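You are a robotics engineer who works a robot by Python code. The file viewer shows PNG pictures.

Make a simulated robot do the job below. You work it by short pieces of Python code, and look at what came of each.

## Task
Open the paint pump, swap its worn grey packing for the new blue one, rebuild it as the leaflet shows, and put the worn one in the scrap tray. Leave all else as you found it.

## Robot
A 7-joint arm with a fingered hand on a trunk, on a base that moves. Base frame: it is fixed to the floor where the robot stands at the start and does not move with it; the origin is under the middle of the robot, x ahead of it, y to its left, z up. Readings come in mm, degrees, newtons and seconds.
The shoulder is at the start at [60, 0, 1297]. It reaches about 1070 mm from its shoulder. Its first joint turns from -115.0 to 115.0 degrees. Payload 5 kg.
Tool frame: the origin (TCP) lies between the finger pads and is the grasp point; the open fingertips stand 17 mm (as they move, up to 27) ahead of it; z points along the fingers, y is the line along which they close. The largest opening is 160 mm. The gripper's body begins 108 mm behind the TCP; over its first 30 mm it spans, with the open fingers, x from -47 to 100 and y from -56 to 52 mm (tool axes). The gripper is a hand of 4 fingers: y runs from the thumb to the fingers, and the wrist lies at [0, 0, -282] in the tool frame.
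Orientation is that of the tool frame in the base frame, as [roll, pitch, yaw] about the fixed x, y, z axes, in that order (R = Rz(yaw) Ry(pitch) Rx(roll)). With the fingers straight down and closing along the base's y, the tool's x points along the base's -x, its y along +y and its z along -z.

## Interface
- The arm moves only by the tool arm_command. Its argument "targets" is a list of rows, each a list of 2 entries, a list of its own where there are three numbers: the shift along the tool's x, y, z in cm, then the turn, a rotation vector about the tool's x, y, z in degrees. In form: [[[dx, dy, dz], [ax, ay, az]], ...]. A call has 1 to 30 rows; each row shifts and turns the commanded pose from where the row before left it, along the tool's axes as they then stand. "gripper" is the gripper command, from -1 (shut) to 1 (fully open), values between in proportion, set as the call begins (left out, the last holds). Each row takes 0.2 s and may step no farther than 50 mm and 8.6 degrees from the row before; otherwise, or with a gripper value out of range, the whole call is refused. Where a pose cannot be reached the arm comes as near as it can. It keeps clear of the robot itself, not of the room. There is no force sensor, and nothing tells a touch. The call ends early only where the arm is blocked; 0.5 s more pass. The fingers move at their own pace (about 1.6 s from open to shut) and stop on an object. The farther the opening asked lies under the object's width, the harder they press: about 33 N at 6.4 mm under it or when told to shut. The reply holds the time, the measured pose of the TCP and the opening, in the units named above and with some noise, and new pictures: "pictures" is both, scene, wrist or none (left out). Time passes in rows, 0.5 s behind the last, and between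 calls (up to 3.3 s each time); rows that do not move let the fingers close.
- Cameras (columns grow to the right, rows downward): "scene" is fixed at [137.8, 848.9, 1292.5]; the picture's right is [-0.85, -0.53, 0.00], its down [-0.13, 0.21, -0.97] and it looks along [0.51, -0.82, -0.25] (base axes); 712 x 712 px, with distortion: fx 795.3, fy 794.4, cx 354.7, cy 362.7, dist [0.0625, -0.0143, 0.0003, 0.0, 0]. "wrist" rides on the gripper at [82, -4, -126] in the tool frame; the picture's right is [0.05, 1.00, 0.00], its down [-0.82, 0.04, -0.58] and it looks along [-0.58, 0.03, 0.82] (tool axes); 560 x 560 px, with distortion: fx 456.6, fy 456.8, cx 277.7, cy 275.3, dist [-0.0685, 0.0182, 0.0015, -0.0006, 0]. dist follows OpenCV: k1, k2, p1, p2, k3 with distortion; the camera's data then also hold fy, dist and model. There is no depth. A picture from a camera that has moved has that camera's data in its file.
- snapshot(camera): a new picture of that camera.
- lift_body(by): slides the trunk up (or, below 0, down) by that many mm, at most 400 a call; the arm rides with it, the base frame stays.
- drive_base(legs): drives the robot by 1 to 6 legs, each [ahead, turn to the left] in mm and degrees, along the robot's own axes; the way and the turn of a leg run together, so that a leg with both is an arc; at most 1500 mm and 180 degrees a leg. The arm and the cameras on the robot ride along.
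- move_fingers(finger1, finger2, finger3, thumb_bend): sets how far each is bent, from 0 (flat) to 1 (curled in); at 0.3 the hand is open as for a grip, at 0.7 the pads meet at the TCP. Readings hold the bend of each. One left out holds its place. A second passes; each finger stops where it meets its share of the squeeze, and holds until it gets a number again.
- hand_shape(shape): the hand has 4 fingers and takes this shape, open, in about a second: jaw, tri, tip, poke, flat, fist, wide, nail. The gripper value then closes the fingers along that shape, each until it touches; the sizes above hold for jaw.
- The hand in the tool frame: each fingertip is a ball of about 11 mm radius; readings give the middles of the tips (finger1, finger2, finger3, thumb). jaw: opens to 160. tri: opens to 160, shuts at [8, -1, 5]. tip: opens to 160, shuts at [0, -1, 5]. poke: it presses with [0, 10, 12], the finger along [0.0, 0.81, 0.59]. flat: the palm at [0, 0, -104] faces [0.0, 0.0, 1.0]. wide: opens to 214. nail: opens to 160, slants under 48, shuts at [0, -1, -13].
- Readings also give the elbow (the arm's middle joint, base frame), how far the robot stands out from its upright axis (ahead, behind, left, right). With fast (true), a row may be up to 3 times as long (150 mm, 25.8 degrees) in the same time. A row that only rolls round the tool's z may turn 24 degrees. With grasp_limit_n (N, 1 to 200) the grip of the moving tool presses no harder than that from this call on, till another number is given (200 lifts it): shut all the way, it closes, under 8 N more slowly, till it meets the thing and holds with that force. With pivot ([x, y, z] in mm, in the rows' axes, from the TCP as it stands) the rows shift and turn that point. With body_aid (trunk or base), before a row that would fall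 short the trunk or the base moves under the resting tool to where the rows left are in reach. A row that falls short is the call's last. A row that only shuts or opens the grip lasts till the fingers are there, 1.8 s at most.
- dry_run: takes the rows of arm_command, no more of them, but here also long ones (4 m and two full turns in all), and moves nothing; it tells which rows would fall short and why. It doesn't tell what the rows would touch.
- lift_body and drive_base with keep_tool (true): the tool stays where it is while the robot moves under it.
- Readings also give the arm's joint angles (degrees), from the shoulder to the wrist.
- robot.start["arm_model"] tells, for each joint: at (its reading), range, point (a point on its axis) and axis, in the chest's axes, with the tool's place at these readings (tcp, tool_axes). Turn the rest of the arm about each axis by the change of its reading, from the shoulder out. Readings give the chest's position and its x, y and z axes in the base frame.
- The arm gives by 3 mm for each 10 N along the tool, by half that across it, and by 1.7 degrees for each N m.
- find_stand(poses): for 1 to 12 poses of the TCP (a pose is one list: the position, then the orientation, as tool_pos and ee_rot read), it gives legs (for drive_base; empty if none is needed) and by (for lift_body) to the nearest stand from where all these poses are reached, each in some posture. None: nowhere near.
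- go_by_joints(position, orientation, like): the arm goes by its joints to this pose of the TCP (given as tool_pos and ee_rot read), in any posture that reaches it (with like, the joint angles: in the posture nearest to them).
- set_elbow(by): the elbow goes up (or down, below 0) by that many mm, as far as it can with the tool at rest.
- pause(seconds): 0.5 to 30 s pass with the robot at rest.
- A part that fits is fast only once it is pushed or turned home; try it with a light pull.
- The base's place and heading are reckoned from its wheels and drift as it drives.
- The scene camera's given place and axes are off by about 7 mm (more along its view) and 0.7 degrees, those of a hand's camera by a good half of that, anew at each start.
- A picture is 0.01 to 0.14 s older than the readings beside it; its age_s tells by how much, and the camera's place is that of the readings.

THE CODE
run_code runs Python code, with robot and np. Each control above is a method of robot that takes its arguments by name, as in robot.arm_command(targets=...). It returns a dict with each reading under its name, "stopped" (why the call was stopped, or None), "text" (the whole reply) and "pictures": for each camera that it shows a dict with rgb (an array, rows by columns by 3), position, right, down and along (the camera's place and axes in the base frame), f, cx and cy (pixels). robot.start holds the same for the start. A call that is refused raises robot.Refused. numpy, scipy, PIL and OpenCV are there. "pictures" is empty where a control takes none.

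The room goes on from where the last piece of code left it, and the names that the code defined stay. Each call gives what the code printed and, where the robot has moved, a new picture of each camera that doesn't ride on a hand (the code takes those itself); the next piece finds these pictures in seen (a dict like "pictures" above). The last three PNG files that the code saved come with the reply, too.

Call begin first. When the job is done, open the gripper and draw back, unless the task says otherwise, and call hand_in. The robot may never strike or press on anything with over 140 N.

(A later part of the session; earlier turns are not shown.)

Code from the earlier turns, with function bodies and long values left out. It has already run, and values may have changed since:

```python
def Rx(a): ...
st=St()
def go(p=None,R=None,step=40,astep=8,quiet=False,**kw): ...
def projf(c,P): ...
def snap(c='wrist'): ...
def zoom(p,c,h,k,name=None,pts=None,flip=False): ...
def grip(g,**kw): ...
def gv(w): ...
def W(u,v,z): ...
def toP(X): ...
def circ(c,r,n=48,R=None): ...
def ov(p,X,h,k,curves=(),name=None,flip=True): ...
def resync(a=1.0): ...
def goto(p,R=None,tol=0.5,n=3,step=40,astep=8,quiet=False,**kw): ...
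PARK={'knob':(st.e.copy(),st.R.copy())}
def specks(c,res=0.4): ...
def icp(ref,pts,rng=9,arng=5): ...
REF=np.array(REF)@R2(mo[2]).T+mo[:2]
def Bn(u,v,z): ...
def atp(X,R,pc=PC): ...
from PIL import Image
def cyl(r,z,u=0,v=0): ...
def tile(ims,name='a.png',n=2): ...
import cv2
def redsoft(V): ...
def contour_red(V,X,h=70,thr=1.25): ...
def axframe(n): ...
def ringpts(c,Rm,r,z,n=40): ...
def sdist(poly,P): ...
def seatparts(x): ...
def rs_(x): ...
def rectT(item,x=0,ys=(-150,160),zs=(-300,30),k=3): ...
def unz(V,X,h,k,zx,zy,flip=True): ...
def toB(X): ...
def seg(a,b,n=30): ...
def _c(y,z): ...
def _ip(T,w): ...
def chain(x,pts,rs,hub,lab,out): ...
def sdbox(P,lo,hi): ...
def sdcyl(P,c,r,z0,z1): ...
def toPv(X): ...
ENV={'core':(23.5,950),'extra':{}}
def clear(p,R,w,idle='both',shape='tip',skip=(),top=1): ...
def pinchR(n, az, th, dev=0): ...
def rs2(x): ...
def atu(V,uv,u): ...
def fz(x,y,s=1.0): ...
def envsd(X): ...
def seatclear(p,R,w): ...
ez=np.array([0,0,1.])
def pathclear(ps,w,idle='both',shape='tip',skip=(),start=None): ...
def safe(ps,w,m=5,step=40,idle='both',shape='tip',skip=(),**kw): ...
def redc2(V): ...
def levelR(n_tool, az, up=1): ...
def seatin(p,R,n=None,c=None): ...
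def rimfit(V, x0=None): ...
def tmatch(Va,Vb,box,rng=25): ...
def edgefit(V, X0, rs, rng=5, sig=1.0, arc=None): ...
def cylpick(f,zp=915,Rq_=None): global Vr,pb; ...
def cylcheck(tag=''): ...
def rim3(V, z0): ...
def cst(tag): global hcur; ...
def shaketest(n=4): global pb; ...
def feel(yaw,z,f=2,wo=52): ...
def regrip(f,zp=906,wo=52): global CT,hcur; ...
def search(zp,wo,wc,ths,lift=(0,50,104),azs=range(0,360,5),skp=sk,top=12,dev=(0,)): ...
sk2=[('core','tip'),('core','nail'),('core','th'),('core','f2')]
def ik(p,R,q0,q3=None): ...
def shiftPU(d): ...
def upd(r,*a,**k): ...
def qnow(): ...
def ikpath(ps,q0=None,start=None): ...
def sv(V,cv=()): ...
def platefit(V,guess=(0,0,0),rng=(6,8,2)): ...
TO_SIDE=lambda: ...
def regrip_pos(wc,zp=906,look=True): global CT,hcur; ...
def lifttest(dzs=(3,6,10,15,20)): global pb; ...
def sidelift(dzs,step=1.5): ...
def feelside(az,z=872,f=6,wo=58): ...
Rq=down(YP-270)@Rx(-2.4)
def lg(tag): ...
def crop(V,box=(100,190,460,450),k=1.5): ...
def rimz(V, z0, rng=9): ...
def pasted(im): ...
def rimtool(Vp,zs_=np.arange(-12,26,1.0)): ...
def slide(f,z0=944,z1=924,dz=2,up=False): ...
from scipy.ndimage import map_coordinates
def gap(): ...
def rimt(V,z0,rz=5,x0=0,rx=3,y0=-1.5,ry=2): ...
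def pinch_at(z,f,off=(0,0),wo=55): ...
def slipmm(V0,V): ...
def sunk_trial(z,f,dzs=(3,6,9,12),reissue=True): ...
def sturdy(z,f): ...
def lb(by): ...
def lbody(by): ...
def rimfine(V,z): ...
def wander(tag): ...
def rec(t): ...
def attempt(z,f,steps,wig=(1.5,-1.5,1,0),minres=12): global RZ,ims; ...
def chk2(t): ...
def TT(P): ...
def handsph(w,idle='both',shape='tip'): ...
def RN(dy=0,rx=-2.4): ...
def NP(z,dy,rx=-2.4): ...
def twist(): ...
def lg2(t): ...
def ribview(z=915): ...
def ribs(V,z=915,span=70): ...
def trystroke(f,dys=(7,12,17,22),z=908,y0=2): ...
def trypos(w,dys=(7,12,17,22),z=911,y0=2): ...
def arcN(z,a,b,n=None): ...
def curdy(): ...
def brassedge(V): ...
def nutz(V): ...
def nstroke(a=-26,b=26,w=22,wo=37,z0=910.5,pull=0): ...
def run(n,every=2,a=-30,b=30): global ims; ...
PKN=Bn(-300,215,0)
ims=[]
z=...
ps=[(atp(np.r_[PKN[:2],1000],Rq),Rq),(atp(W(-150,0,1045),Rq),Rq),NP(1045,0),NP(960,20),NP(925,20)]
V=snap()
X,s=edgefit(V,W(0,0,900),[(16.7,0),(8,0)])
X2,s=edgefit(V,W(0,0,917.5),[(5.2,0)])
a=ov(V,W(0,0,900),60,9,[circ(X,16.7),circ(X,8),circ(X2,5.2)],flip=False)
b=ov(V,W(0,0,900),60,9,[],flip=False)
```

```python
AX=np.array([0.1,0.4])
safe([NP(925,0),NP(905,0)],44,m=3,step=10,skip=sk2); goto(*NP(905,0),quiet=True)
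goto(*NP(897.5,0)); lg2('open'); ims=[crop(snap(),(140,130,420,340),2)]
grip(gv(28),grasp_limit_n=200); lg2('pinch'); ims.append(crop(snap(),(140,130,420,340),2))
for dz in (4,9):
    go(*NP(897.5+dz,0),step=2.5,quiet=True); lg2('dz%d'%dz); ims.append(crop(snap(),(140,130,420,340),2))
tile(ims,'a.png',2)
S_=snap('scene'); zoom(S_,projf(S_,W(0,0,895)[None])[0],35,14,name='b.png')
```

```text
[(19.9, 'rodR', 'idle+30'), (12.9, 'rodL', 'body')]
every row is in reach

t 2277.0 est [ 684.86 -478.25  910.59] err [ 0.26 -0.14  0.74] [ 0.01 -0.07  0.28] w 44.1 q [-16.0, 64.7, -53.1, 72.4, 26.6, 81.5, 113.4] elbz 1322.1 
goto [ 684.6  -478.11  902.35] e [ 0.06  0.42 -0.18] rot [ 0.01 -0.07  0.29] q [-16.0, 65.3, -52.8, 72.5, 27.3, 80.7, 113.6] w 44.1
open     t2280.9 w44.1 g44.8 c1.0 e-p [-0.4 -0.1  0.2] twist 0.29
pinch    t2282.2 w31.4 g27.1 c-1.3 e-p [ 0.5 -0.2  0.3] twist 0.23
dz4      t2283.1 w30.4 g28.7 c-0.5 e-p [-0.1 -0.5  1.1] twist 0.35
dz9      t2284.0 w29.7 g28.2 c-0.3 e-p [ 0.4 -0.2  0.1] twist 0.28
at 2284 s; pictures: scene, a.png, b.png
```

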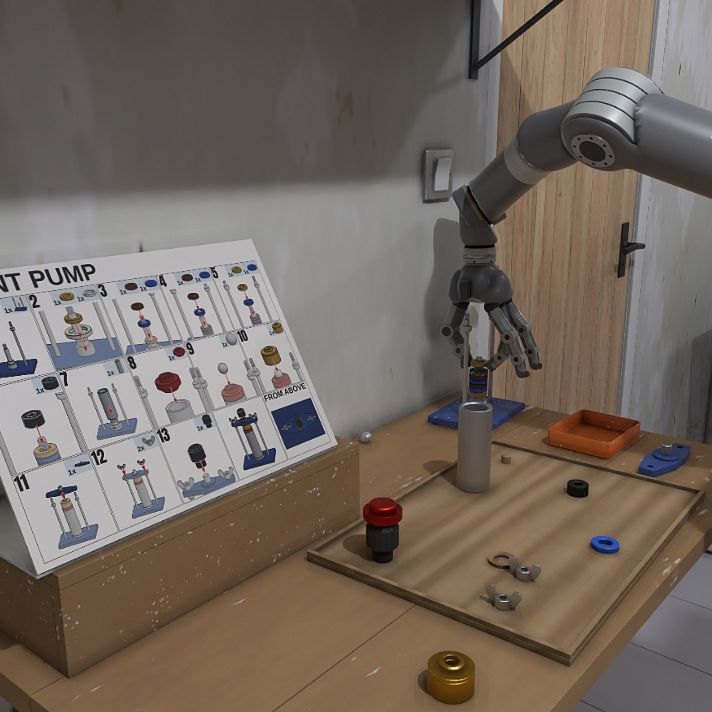

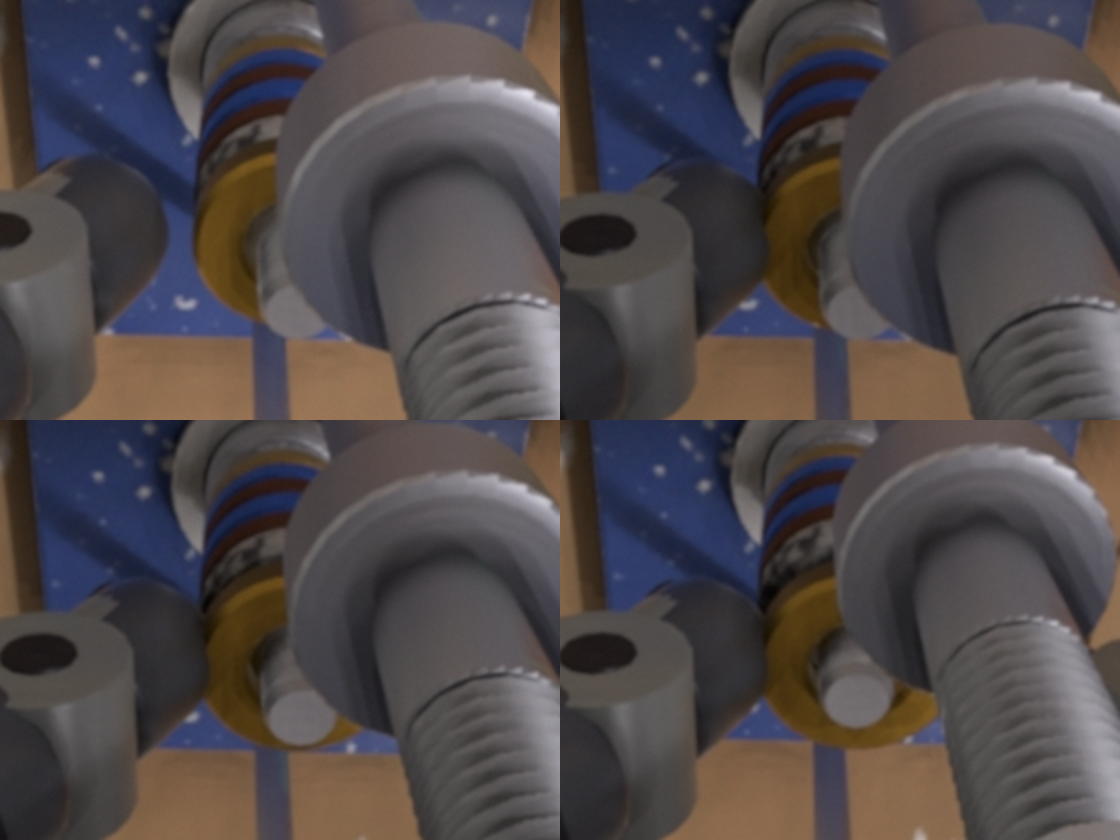

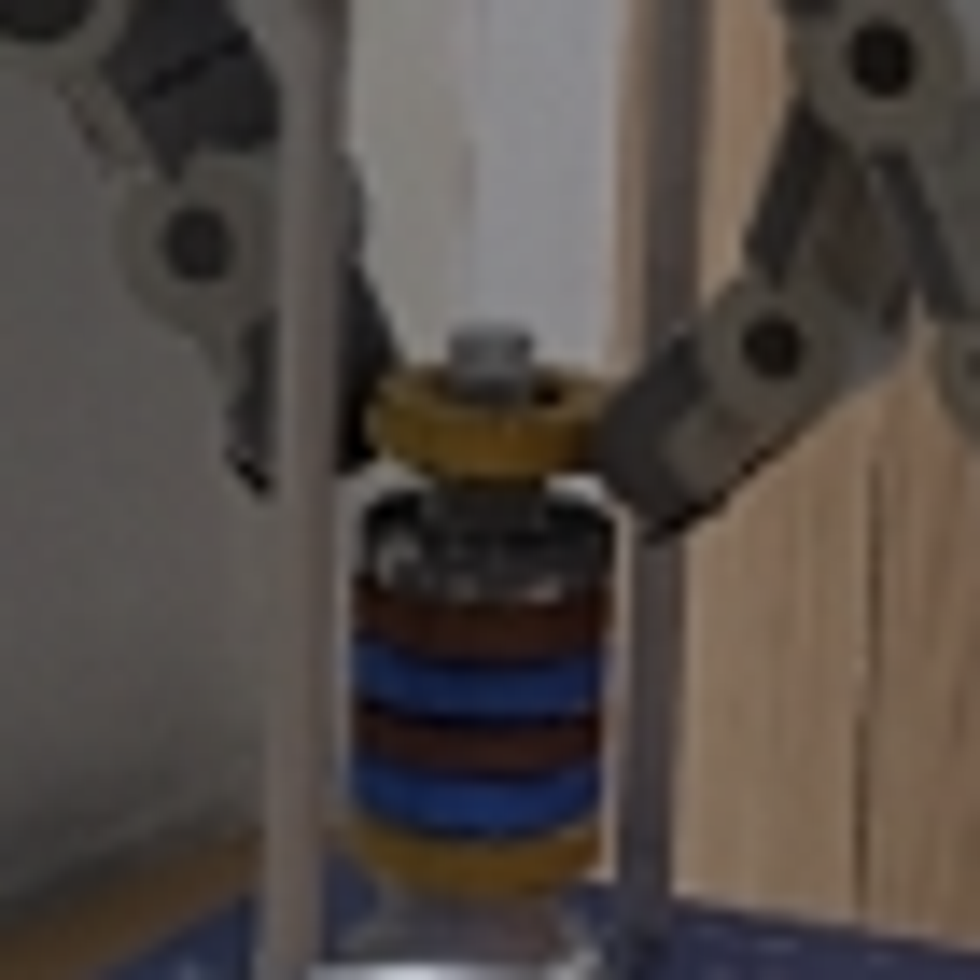

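```python
def inhand(V,r_out,r_in,z0=2.5,rz=5,rx=5,ry=3,thick=None,y0=-1):
    g=cv2.GaussianBlur(V['rgb'].astype(np.float32),(0,0),0.8)
    an=np.radians(np.r_[np.arange(-50,51,5),np.arange(130,231,5)]); an2=np.radians(np.arange(0,360,10))
    X,Y,Z=np.meshgrid(np.arange(-rx,rx+.01,.5),y0+np.arange(-ry,ry+.01,.5),z0+np.arange(-rz,rz+.01,1.),indexing='ij'); C=np.c_[X.ravel(),Y.ravel(),Z.ravel()]
    def pts(r,a):
        ring=np.c_[r*np.cos(a),r*np.sin(a),0*a]@Rx(2.4).T
        q=projf(V,st.e+(C[:,None,:]+ring[None]).reshape(-1,3)@st.eR.T)
        return np.stack([map_coordinates(g[...,c],[q[:,1],q[:,0]],order=1) for c in range(3)],1).reshape(len(C),len(a),3)
    s=np.minimum(np.linalg.norm(pts(r_out-.6,an)-pts(r_out+.6,an),axis=2),25).mean(1)+np.minimum(np.linalg.norm(pts(r_in-.6,an2)-pts(r_in+.6,an2),axis=2),25).mean(1)
    i=s.argmax(); return C[i],round(float(s[i]),1)
go(*NP(935,0),step=5,quiet=True); lg2('off')
PN_=PARK['pnut']
ps=[NP(1045,0),(atp(W(-150,0,1045),Rq),Rq),(atp(np.r_[PN_[:2],1000],Rq),Rq),(atp(np.r_[PN_[:2],870],Rq),Rq)]
safe(ps,29,m=4,step=22,skip=sk2); resync(1.0); goto(*ps[-1]); lg2('over'); V=snap()
c,s=inhand(V,16.5,9); print(c,s); Xr=st.e+st.eR@c
X,s=edgefit(V,PN_,[(14.6,0),(6.8,0)]); print(X,s)
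ov(V,st.e,90,6,[circ(Xr,16.5),circ(Xr,9),circ(Xr-ez*7,16.7),circ(X,14.6)],flip=False,name='a.png')
```

```text
off      t2285.7 w30.0 g28.2 c-0.3 e-p [0.1 0.4 0.7] twist 0.26
[(28.2, 'wall', 'th_hub'), (28.2, 'wall', 'th_hub'), (106.4, 'cyl', 'th_nail'), (34.9, 'pnut', 'th_nail')]
every row is in reach

t 2292.8 est [ 418.87 -222.37  874.23] err [-2.23 -2.42 -0.62] [-0.02 -0.04  0.25] w 29.5 q [-64.9, 43.9, -59.0, 134.2, 50.1, 49.2, 120.5] elbz 1441.7 
goto [ 421.1  -219.95  874.85] e [0.46 0.37 0.45] rot [ 0.03 -0.08  0.27] q [-65.2, 43.9, -59.1, 133.8, 49.8, 49.5, 121.0] w 29.5
over     t2293.5 w29.5 g29.3 c0.2 e-p [-0.4 -0.4 -0.5] twist 0.27
[ 3.   0.  -2.5] 47.7
[ 421.5 -221.1  822. ] 8.312393
at 2294 s; pictures: scene, a.png
```

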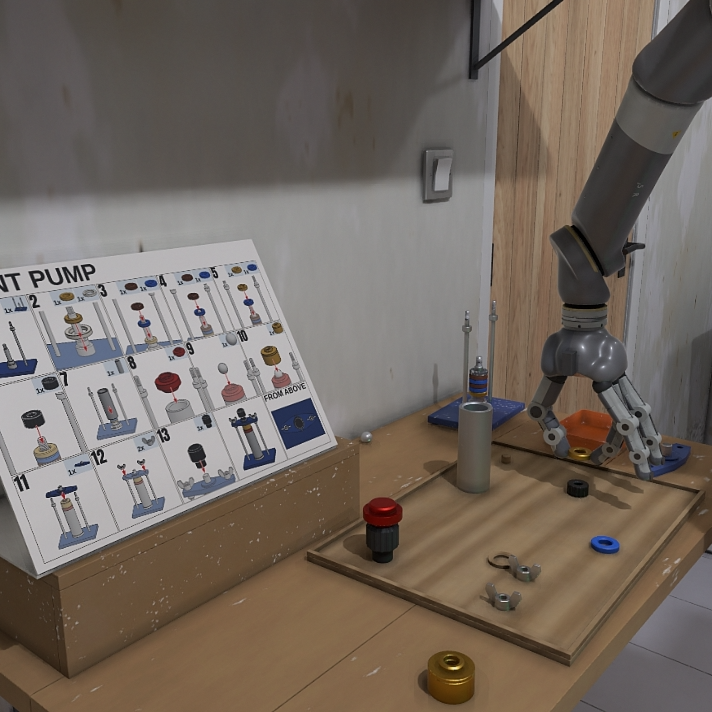

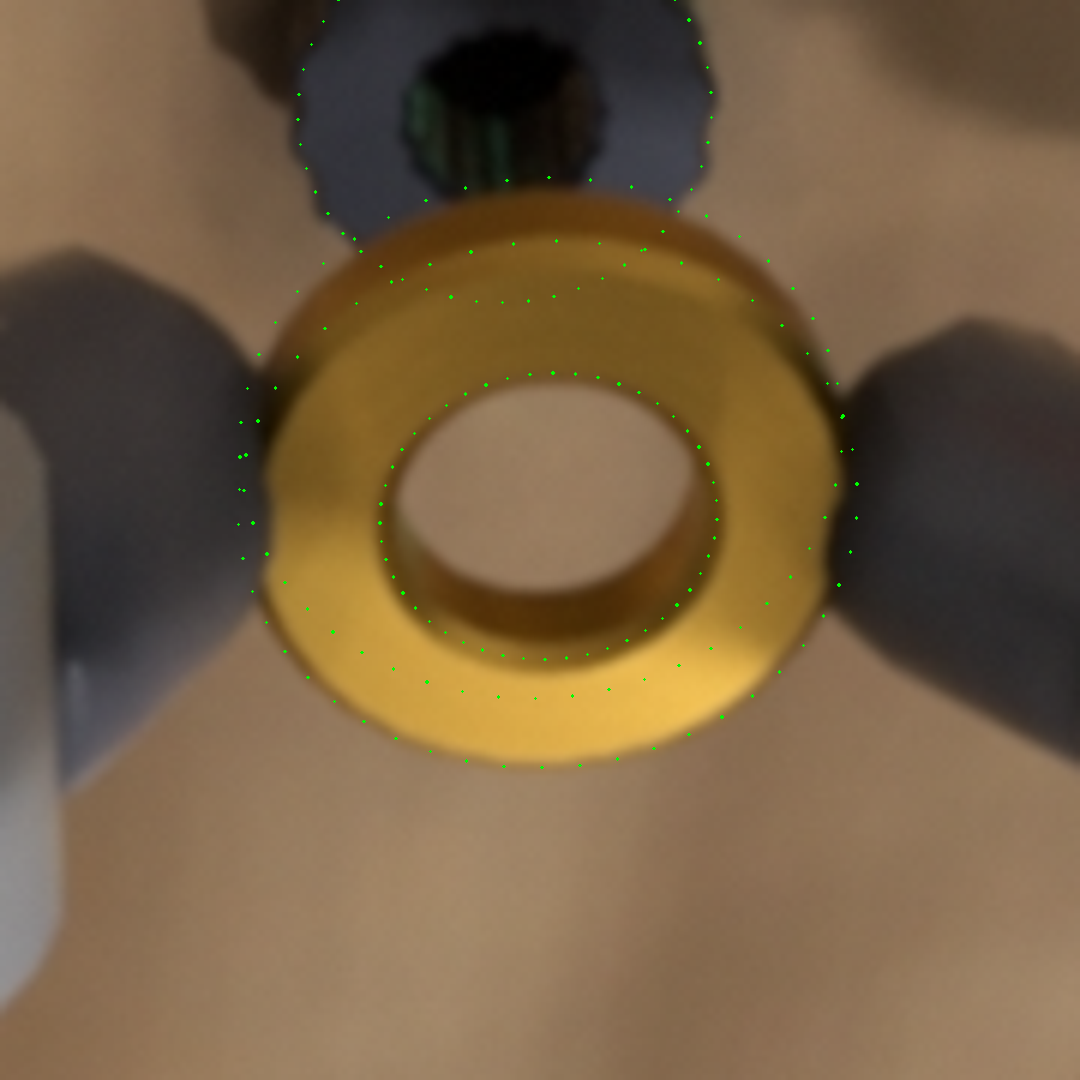

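```python
tg=np.array([421.8,-220.5]); ims=[]
goto(atp(np.r_[tg,835],Rq),Rq)
for z in (830,828,826.5,825):
    go(atp(np.r_[tg,z],Rq),Rq,quiet=True); lg2('z%.1f'%z)
    if (st.e-st.p)[2]>1.3: break
print(st.e); ims.append(crop(snap(),(160,130,400,340),2))
go(st.p+ez*0.8,Rq,quiet=True)
grip(gv(34)); grip(gv(46)); V=snap(); ims.append(crop(V,(160,130,400,340),2))
go(st.p+ez*60,Rq,quiet=True); V=snap(); X,s=edgefit(V,np.r_[tg,829],[(16.6,0),(9,0)]); print(X,s); PARK['brass']=X.copy()
ims.append(ov(V,X,50,4,[circ(X,16.6),circ(X,9)],flip=False))
tile(ims,'a.png',2)
S_=snap('scene'); Image.fromarray(S_['rgb']).crop((0,240,350,520)).resize((1400,1120),Image.BICUBIC).save('b.png')
```

```text
goto [ 420.8  -220.45  839.85] e [ 0.21  0.04 -0.08] rot [-0.   -0.1   0.33] q [-61.0, 47.7, -53.4, 133.3, 57.5, 46.4, 116.7] w 29.5
z830.0   t2296.3 w29.5 g29.3 c0.2 e-p [-0.7 -0.2  1.3] twist 0.23
z828.0   t2296.7 w29.5 g29.3 c0.2 e-p [-0.6  0.2  0.2] twist 0.35
z826.5   t2297.4 w30.3 g28.5 c-0.1 e-p [-0.  -0.7 -0.2] twist 0.33
z825.0   t2297.9 w30.0 g28.1 c-0.2 e-p [-0.2 -1.1 -1.3] twist 0.25
[ 421.95 -220.33  831.15]
[ 421.2 -219.4  829. ] 16.579891
at 2301 s; pictures: scene, a.png, b.png
```

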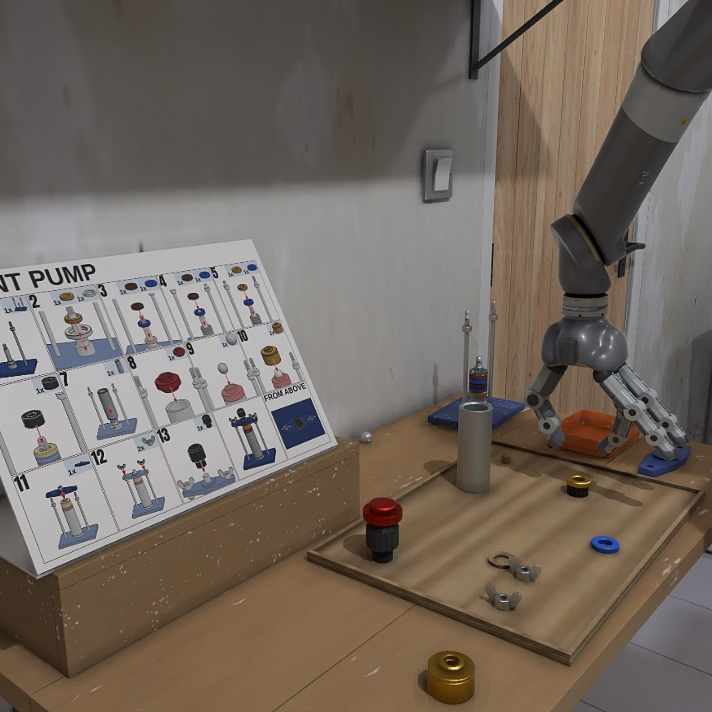

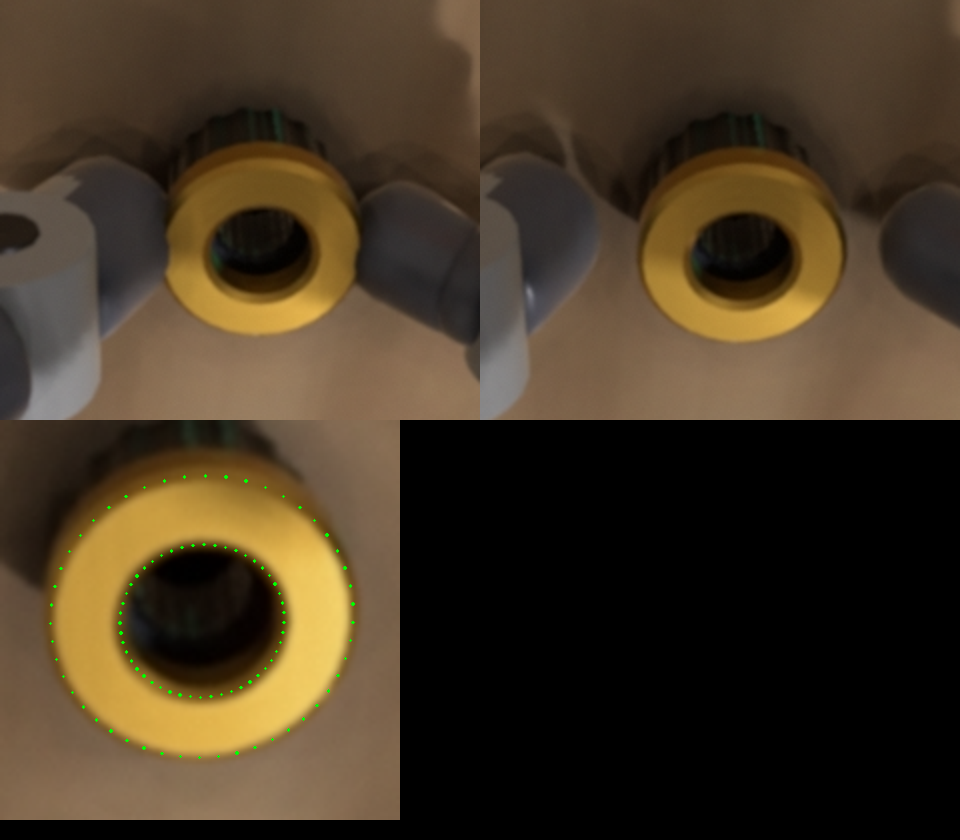

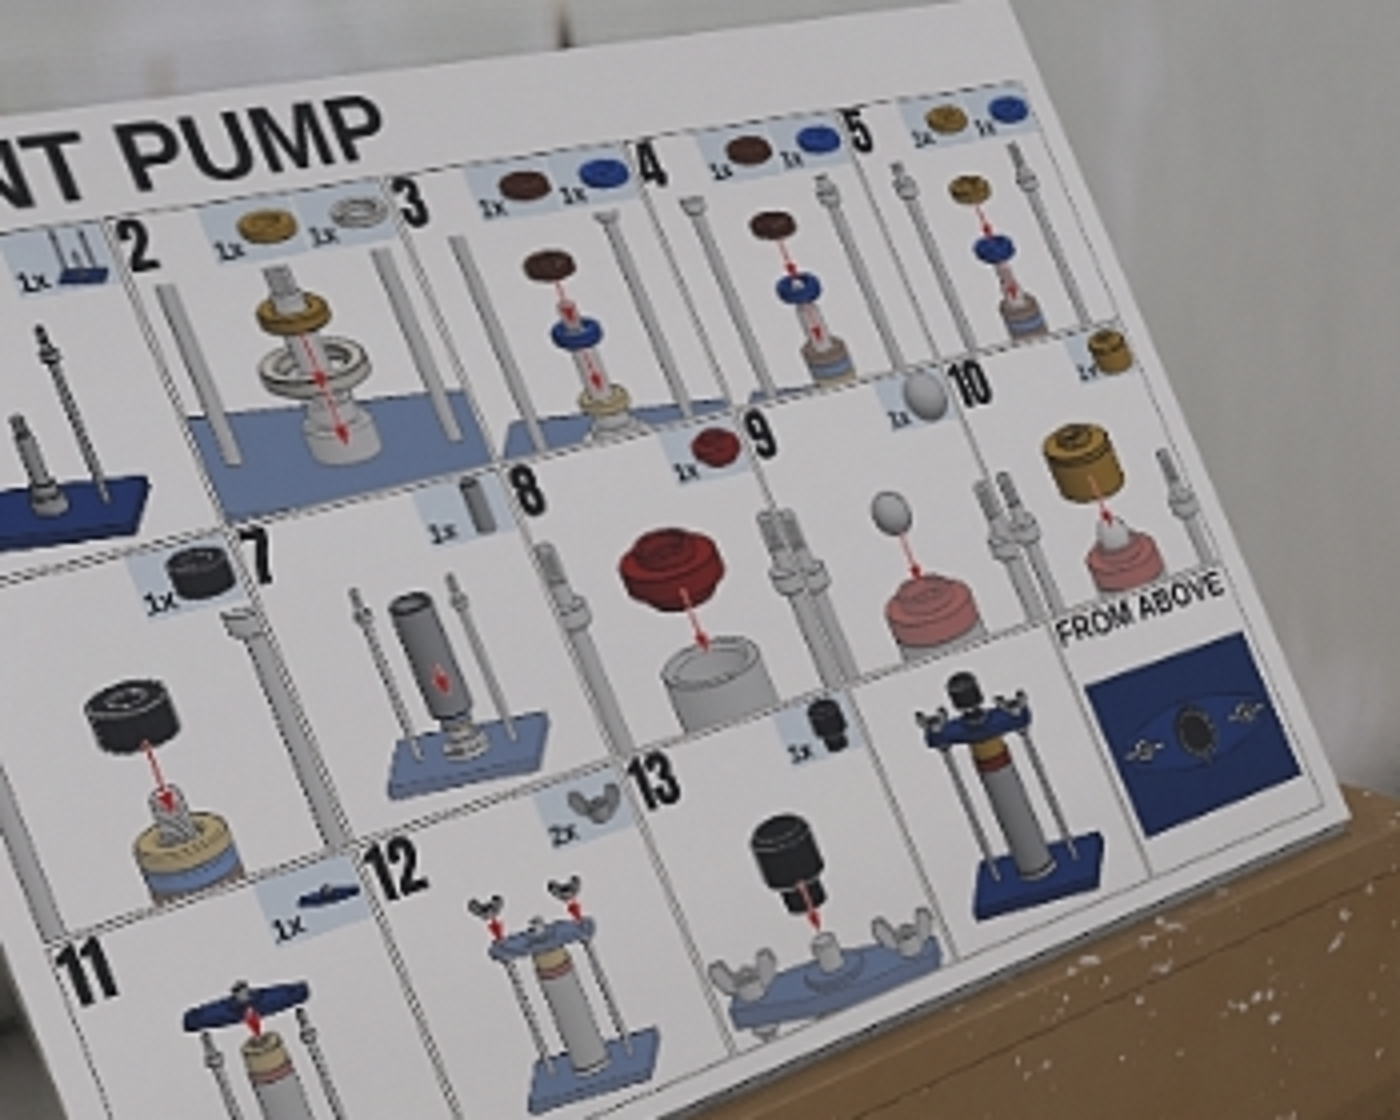

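```python
ENV['extra']['pnut']=((421.5,-220),17,806,829)
ps=[(atp(np.r_[PKN[:2],1000],Rq),Rq),(atp(W(-150,0,1045),Rq),Rq),NP(1045,0),NP(960,20),NP(920,20)]
safe(ps,46,m=4,step=30,skip=sk2); resync(1.0); goto(*ps[-1]); V=snap(); print(icp(REF,specks(V),4,3))
X2,s=edgefit(V,W(0,0,917.5),[(5.2,0)]); print(toP(X2),s)
a=ov(V,W(0,0,893),65,8,[cyl(16.7,892,0.1,0.4),cyl(7.7,899,0.1,0.4),circ(X2,5.2)],flip=False); b=ov(V,W(0,0,893),65,8,[],flip=False); a.save('a.png'); b.save('b.png')
```

```text
[(45.4, 'pnut', 'th_nail'), (99.4, 'cyl', 'th_nail'), (23.7, 'wall', 'th_hub'), (23.6, 'wall', 'th_hub'), (17.6, 'rodR', 'idle+30')]
every row is in reach

t 2306.4 est [ 686.58 -476.48  923.82] err [ 1.93  1.97 -1.02] [-0.15  0.14 -0.12] w 48.0 q [-14.8, 61.6, -48.9, 72.3, 21.4, 79.5, 97.7] elbz 1342.1 
goto [ 684.65 -478.45  924.85] e [-0.26  0.11 -0.13] rot [-0.16  0.03 -0.07] q [-14.8, 61.2, -48.9, 72.9, 21.5, 79.1, 97.4] w 48.0
(array([-0.52,  0.5 ,  0.05]), 12)
[  0.48   0.52 917.5 ] 5.364818
at 2308 s; pictures: scene, a.png, b.png
```

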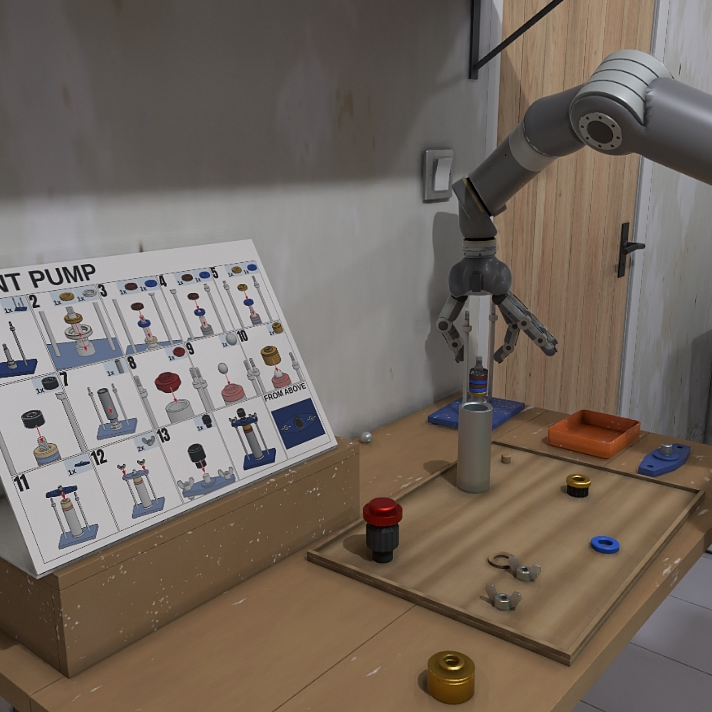

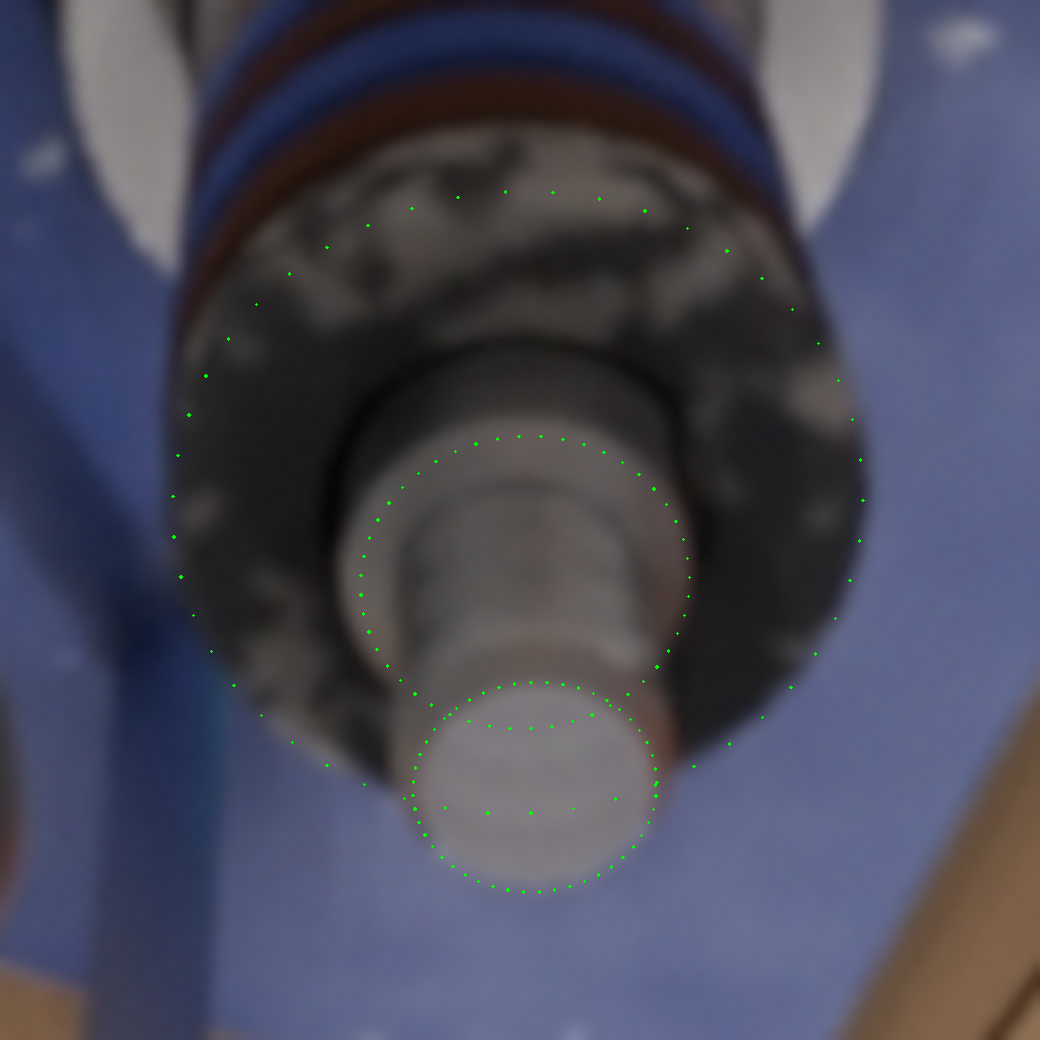

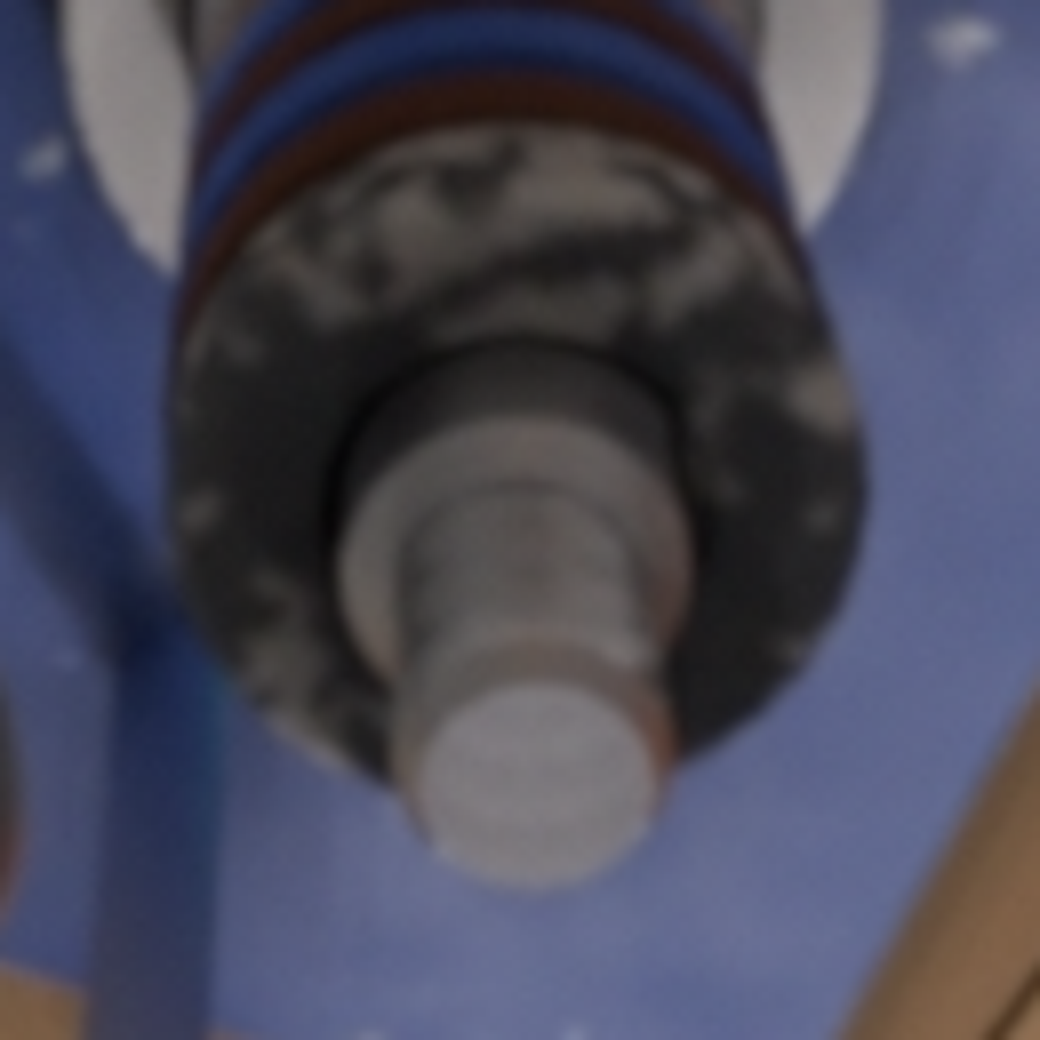

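```python
AX=np.array([0.3,0.3]); grip(gv(44))
safe([NP(920,0),NP(900,0)],44,m=3,step=10,skip=sk2); goto(*NP(900,0),quiet=True)
for z in (896,892.5,889.5):
    go(*NP(z,0),quiet=True); lg2('z%.1f'%z); assert (st.e-st.p)[2]<2.2
goto(*NP(889.5,0),n=2); lg2('open'); ims=[crop(snap(),(140,130,420,340),2)]
grip(gv(28.5),grasp_limit_n=200); lg2('pinch'); ims.append(crop(snap(),(140,130,420,340),2))
for dz in (4,9):
    go(*NP(889.5+dz,0),step=2.5,quiet=True); lg2('dz%d'%dz); ims.append(crop(snap(),(140,130,420,340),2))
tile(ims,'a.png',2)
S_=snap('scene'); zoom(S_,projf(S_,W(0,0,890)[None])[0],35,14,name='b.png')
```

```text
[(17.6, 'rodR', 'idle+30'), (9.8, 'rodL', 'body')]
every row is in reach

t 2309.6 est [ 683.49 -478.52  903.79] err [-1.31 -0.3  -1.06] [-0.11  0.07  0.37] w 43.9 q [-15.7, 64.9, -52.2, 72.5, 26.5, 80.5, 113.9] elbz 1321.4 
z896.0   t2311.6 w43.9 g45.2 c-0.8 e-p [ 0.9 -0.2 -0.6] twist 0.39
z892.5   t2312.0 w43.9 g45.2 c-0.8 e-p [-0.2  0.3 -0.6] twist 0.39
z889.5   t2312.5 w43.9 g45.2 c-0.8 e-p [ 0.3 -0.6 -0.7] twist 0.40
goto [ 684.8  -478.22  894.35] e [0.4  0.13 0.49] rot [-0.04  0.01  0.42] q [-15.5, 65.7, -51.8, 72.2, 27.2, 79.8, 114.1] w 43.9
open     t2313.8 w43.9 g45.2 c-0.8 e-p [-0.1 -0.4 -0.5] twist 0.42
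pinch    t2315.3 w30.0 g27.5 c-0.4 e-p [-0.1 -0.3 -0.5] twist 0.42
dz4      t2316.2 w29.4 g29.3 c-0.5 e-p [-0.1 -0.9 -0.4] twist 0.42
dz9      t2317.1 w28.8 g29.3 c-0.5 e-p [ 0.2 -1.4  0.7] twist 0.45
at 2317 s; pictures: scene, a.png, b.png
```

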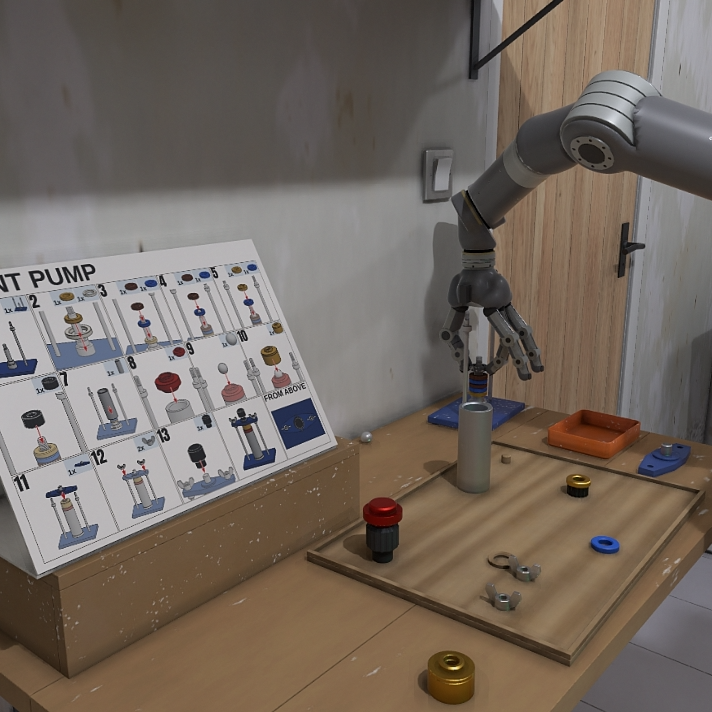

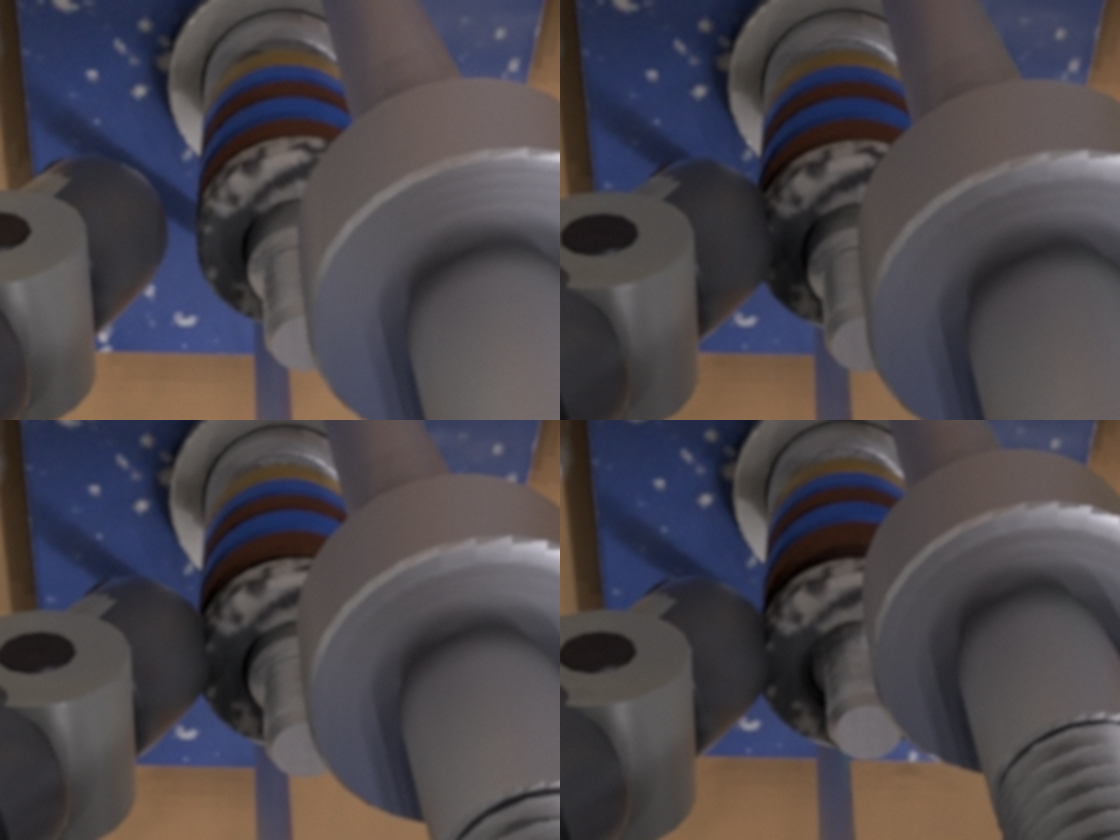

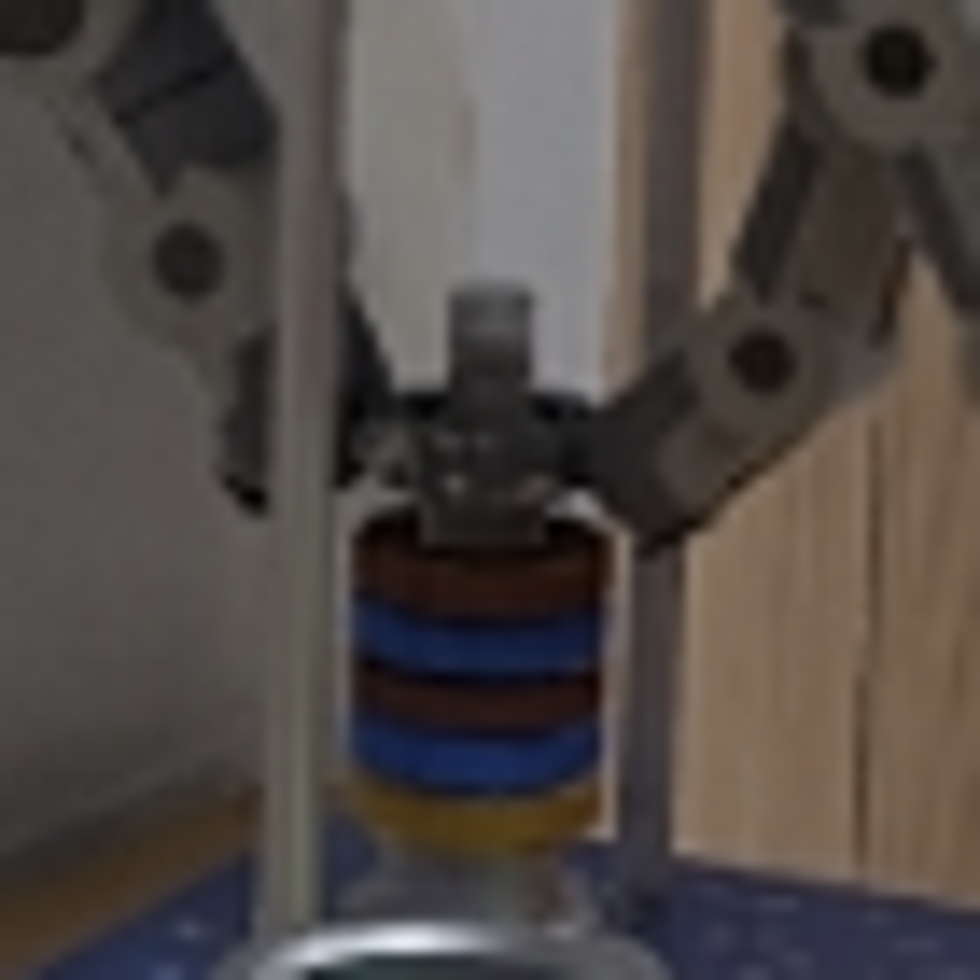

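```python
go(*NP(935,0),step=4,quiet=True); lg2('off'); ims=[crop(snap(),(140,130,420,340),2)]
PW=Bn(-290,305,0)
ps=[NP(1045,0),(atp(W(-150,0,1045),Rq),Rq),(atp(np.r_[PW[:2]-[15,0],1000],Rq),Rq),(atp(np.r_[PW[:2]-[15,0],835],Rq),Rq)]
safe(ps,29,m=4,step=20,skip=sk2); resync(1.0); goto(*ps[-1]); lg2('over'); ims.append(crop(snap(),(140,130,420,340),2))
PW=PW-[15,0,0]
for z in (826,823,821.5):
    go(atp(np.r_[PW[:2],z],Rq),Rq,quiet=True); lg2('z%.1f'%z)
grip(gv(44)); V=snap(); ims.append(crop(V,(140,130,420,340),2))
go(st.p+ez*60,Rq,quiet=True); V=snap(); X,s=edgefit(V,np.r_[PW[:2],813.5],[(16.7,0),(8.7,0)],rng=8); print(X,s); PARK['worn']=X.copy()
ims.append(ov(V,X,55,4,[circ(X,16.7),circ(X,8.7)],flip=False))
tile(ims,'a.png',2)
```

```text
off      t2319.6 w28.2 g29.3 c-0.5 e-p [ 0.9  0.1 -0.3] twist 0.40
[(27.9, 'wall', 'th_hub'), (27.9, 'wall', 'th_hub'), (82.0, 'cyl', 'th_nail'), (13.1, 'tray', 'th_nail')]
every row is in reach

t 2328.8 est [ 430.05 -133.96  838.8 ] err [-0.28 -0.03 -1.05] [-0.15  0.09  0.44] w 29.0 q [-72.6, 50.6, -54.2, 128.6, 55.5, 50.5, 129.9] elbz 1405.9 
goto [ 430.33 -133.94  839.85] e [0.4  0.05 0.35] rot [-0.13  0.03  0.42] q [-72.7, 50.5, -54.4, 128.6, 55.3, 50.6, 130.0] w 28.7
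over     t2330.9 w28.7 g28.0 c-0.5 e-p [-0.1 -0.4 -0.4] twist 0.42
z826.0   t2331.6 w28.9 g30.7 c-0.7 e-p [-0.4 -0.3 -0.1] twist 0.41
z823.0   t2332.3 w29.3 g29.4 c0.0 e-p [0.  0.1 0. ] twist 0.38
z821.5   t2333.0 w29.7 g28.6 c-0.5 e-p [-0.1 -0.7 -0.7] twist 0.41
[ 429.03 -132.38  813.5 ] 10.65342
at 2335 s; pictures: scene, a.png
```

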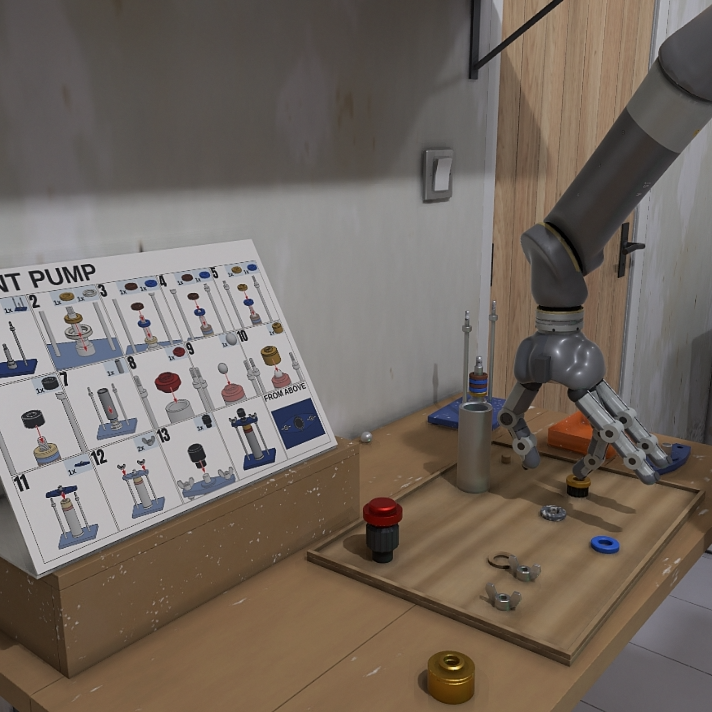

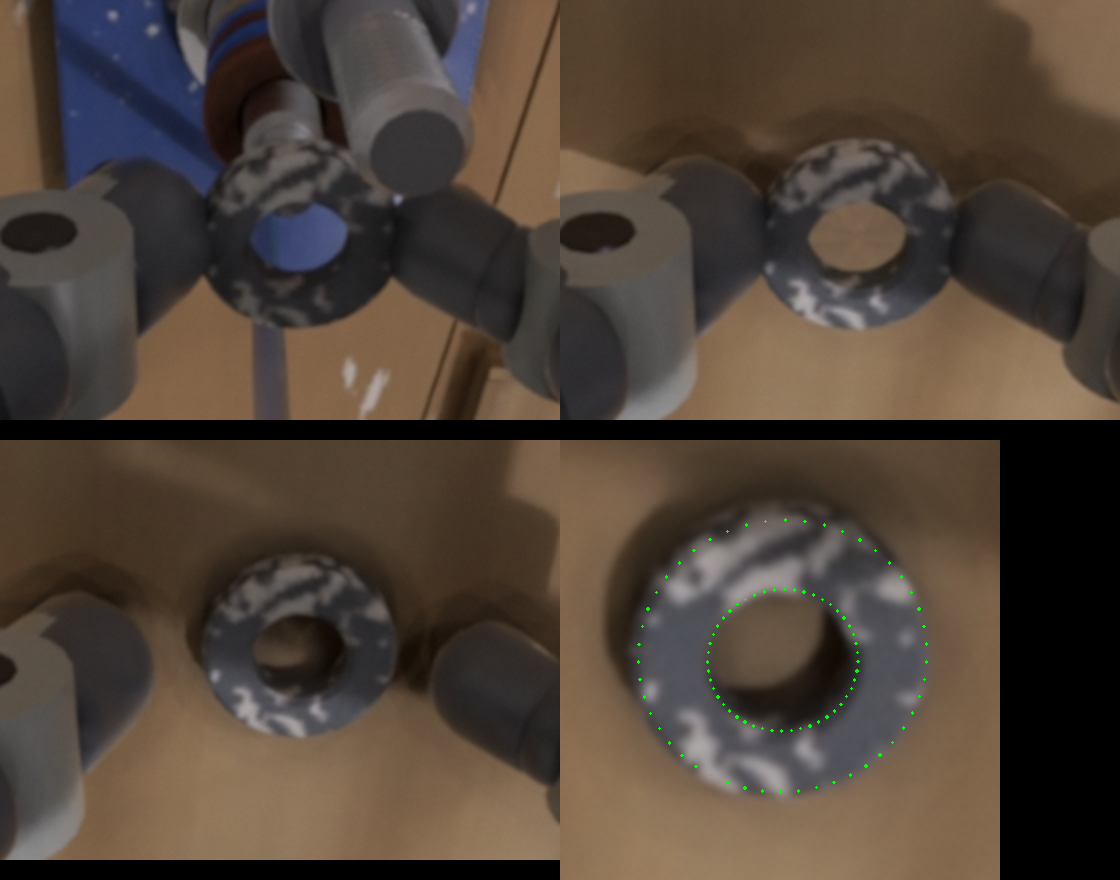

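```python
ENV['extra']['worn']=((429,-132.4),17.5,806,814)
print(st.e)
upd(robot.hand_shape(shape='nail')); ims=[]
for w in (56,45,34,26):
    grip(gv(w),grasp_limit_n=200); print(w,st.last['width'],st.last['fingertips'],st.last['bend'])
    S_=snap('scene'); ims.append(zoom(S_,projf(S_,(st.e+st.eR@np.array([0,20,-15]))[None])[0],55,5))
tile(ims,'a.png',2)
```

```text
[ 429.73 -133.43  886.7 ]
56 55.5 [[29.6, 118.6, -11.0], [0.0, 37.0, -6.6], [-30.2, 118.7, -8.8], [-0.1, -39.3, -7.9]] [0.05, 0.59, 0.06, 0.44]
45 42.5 [[30.0, 125.7, -15.0], [-0.5, 31.9, -12.2], [-30.8, 120.8, -11.7], [-0.2, -35.2, -14.0]] [0.01, 0.63, 0.04, 0.5]
34 28.1 [[29.7, 123.6, -14.2], [0.6, 24.6, -13.3], [-29.8, 123.3, -14.3], [0.0, -28.0, -13.6]] [0.03, 0.69, 0.03, 0.52]
26 24.3 [[30.1, 120.3, -10.8], [-0.5, 21.3, -13.2], [-29.9, 119.7, -11.0], [-0.4, -24.1, -13.4]] [0.04, 0.7, 0.04, 0.54]
at 2342 s; pictures: scene, a.png
```

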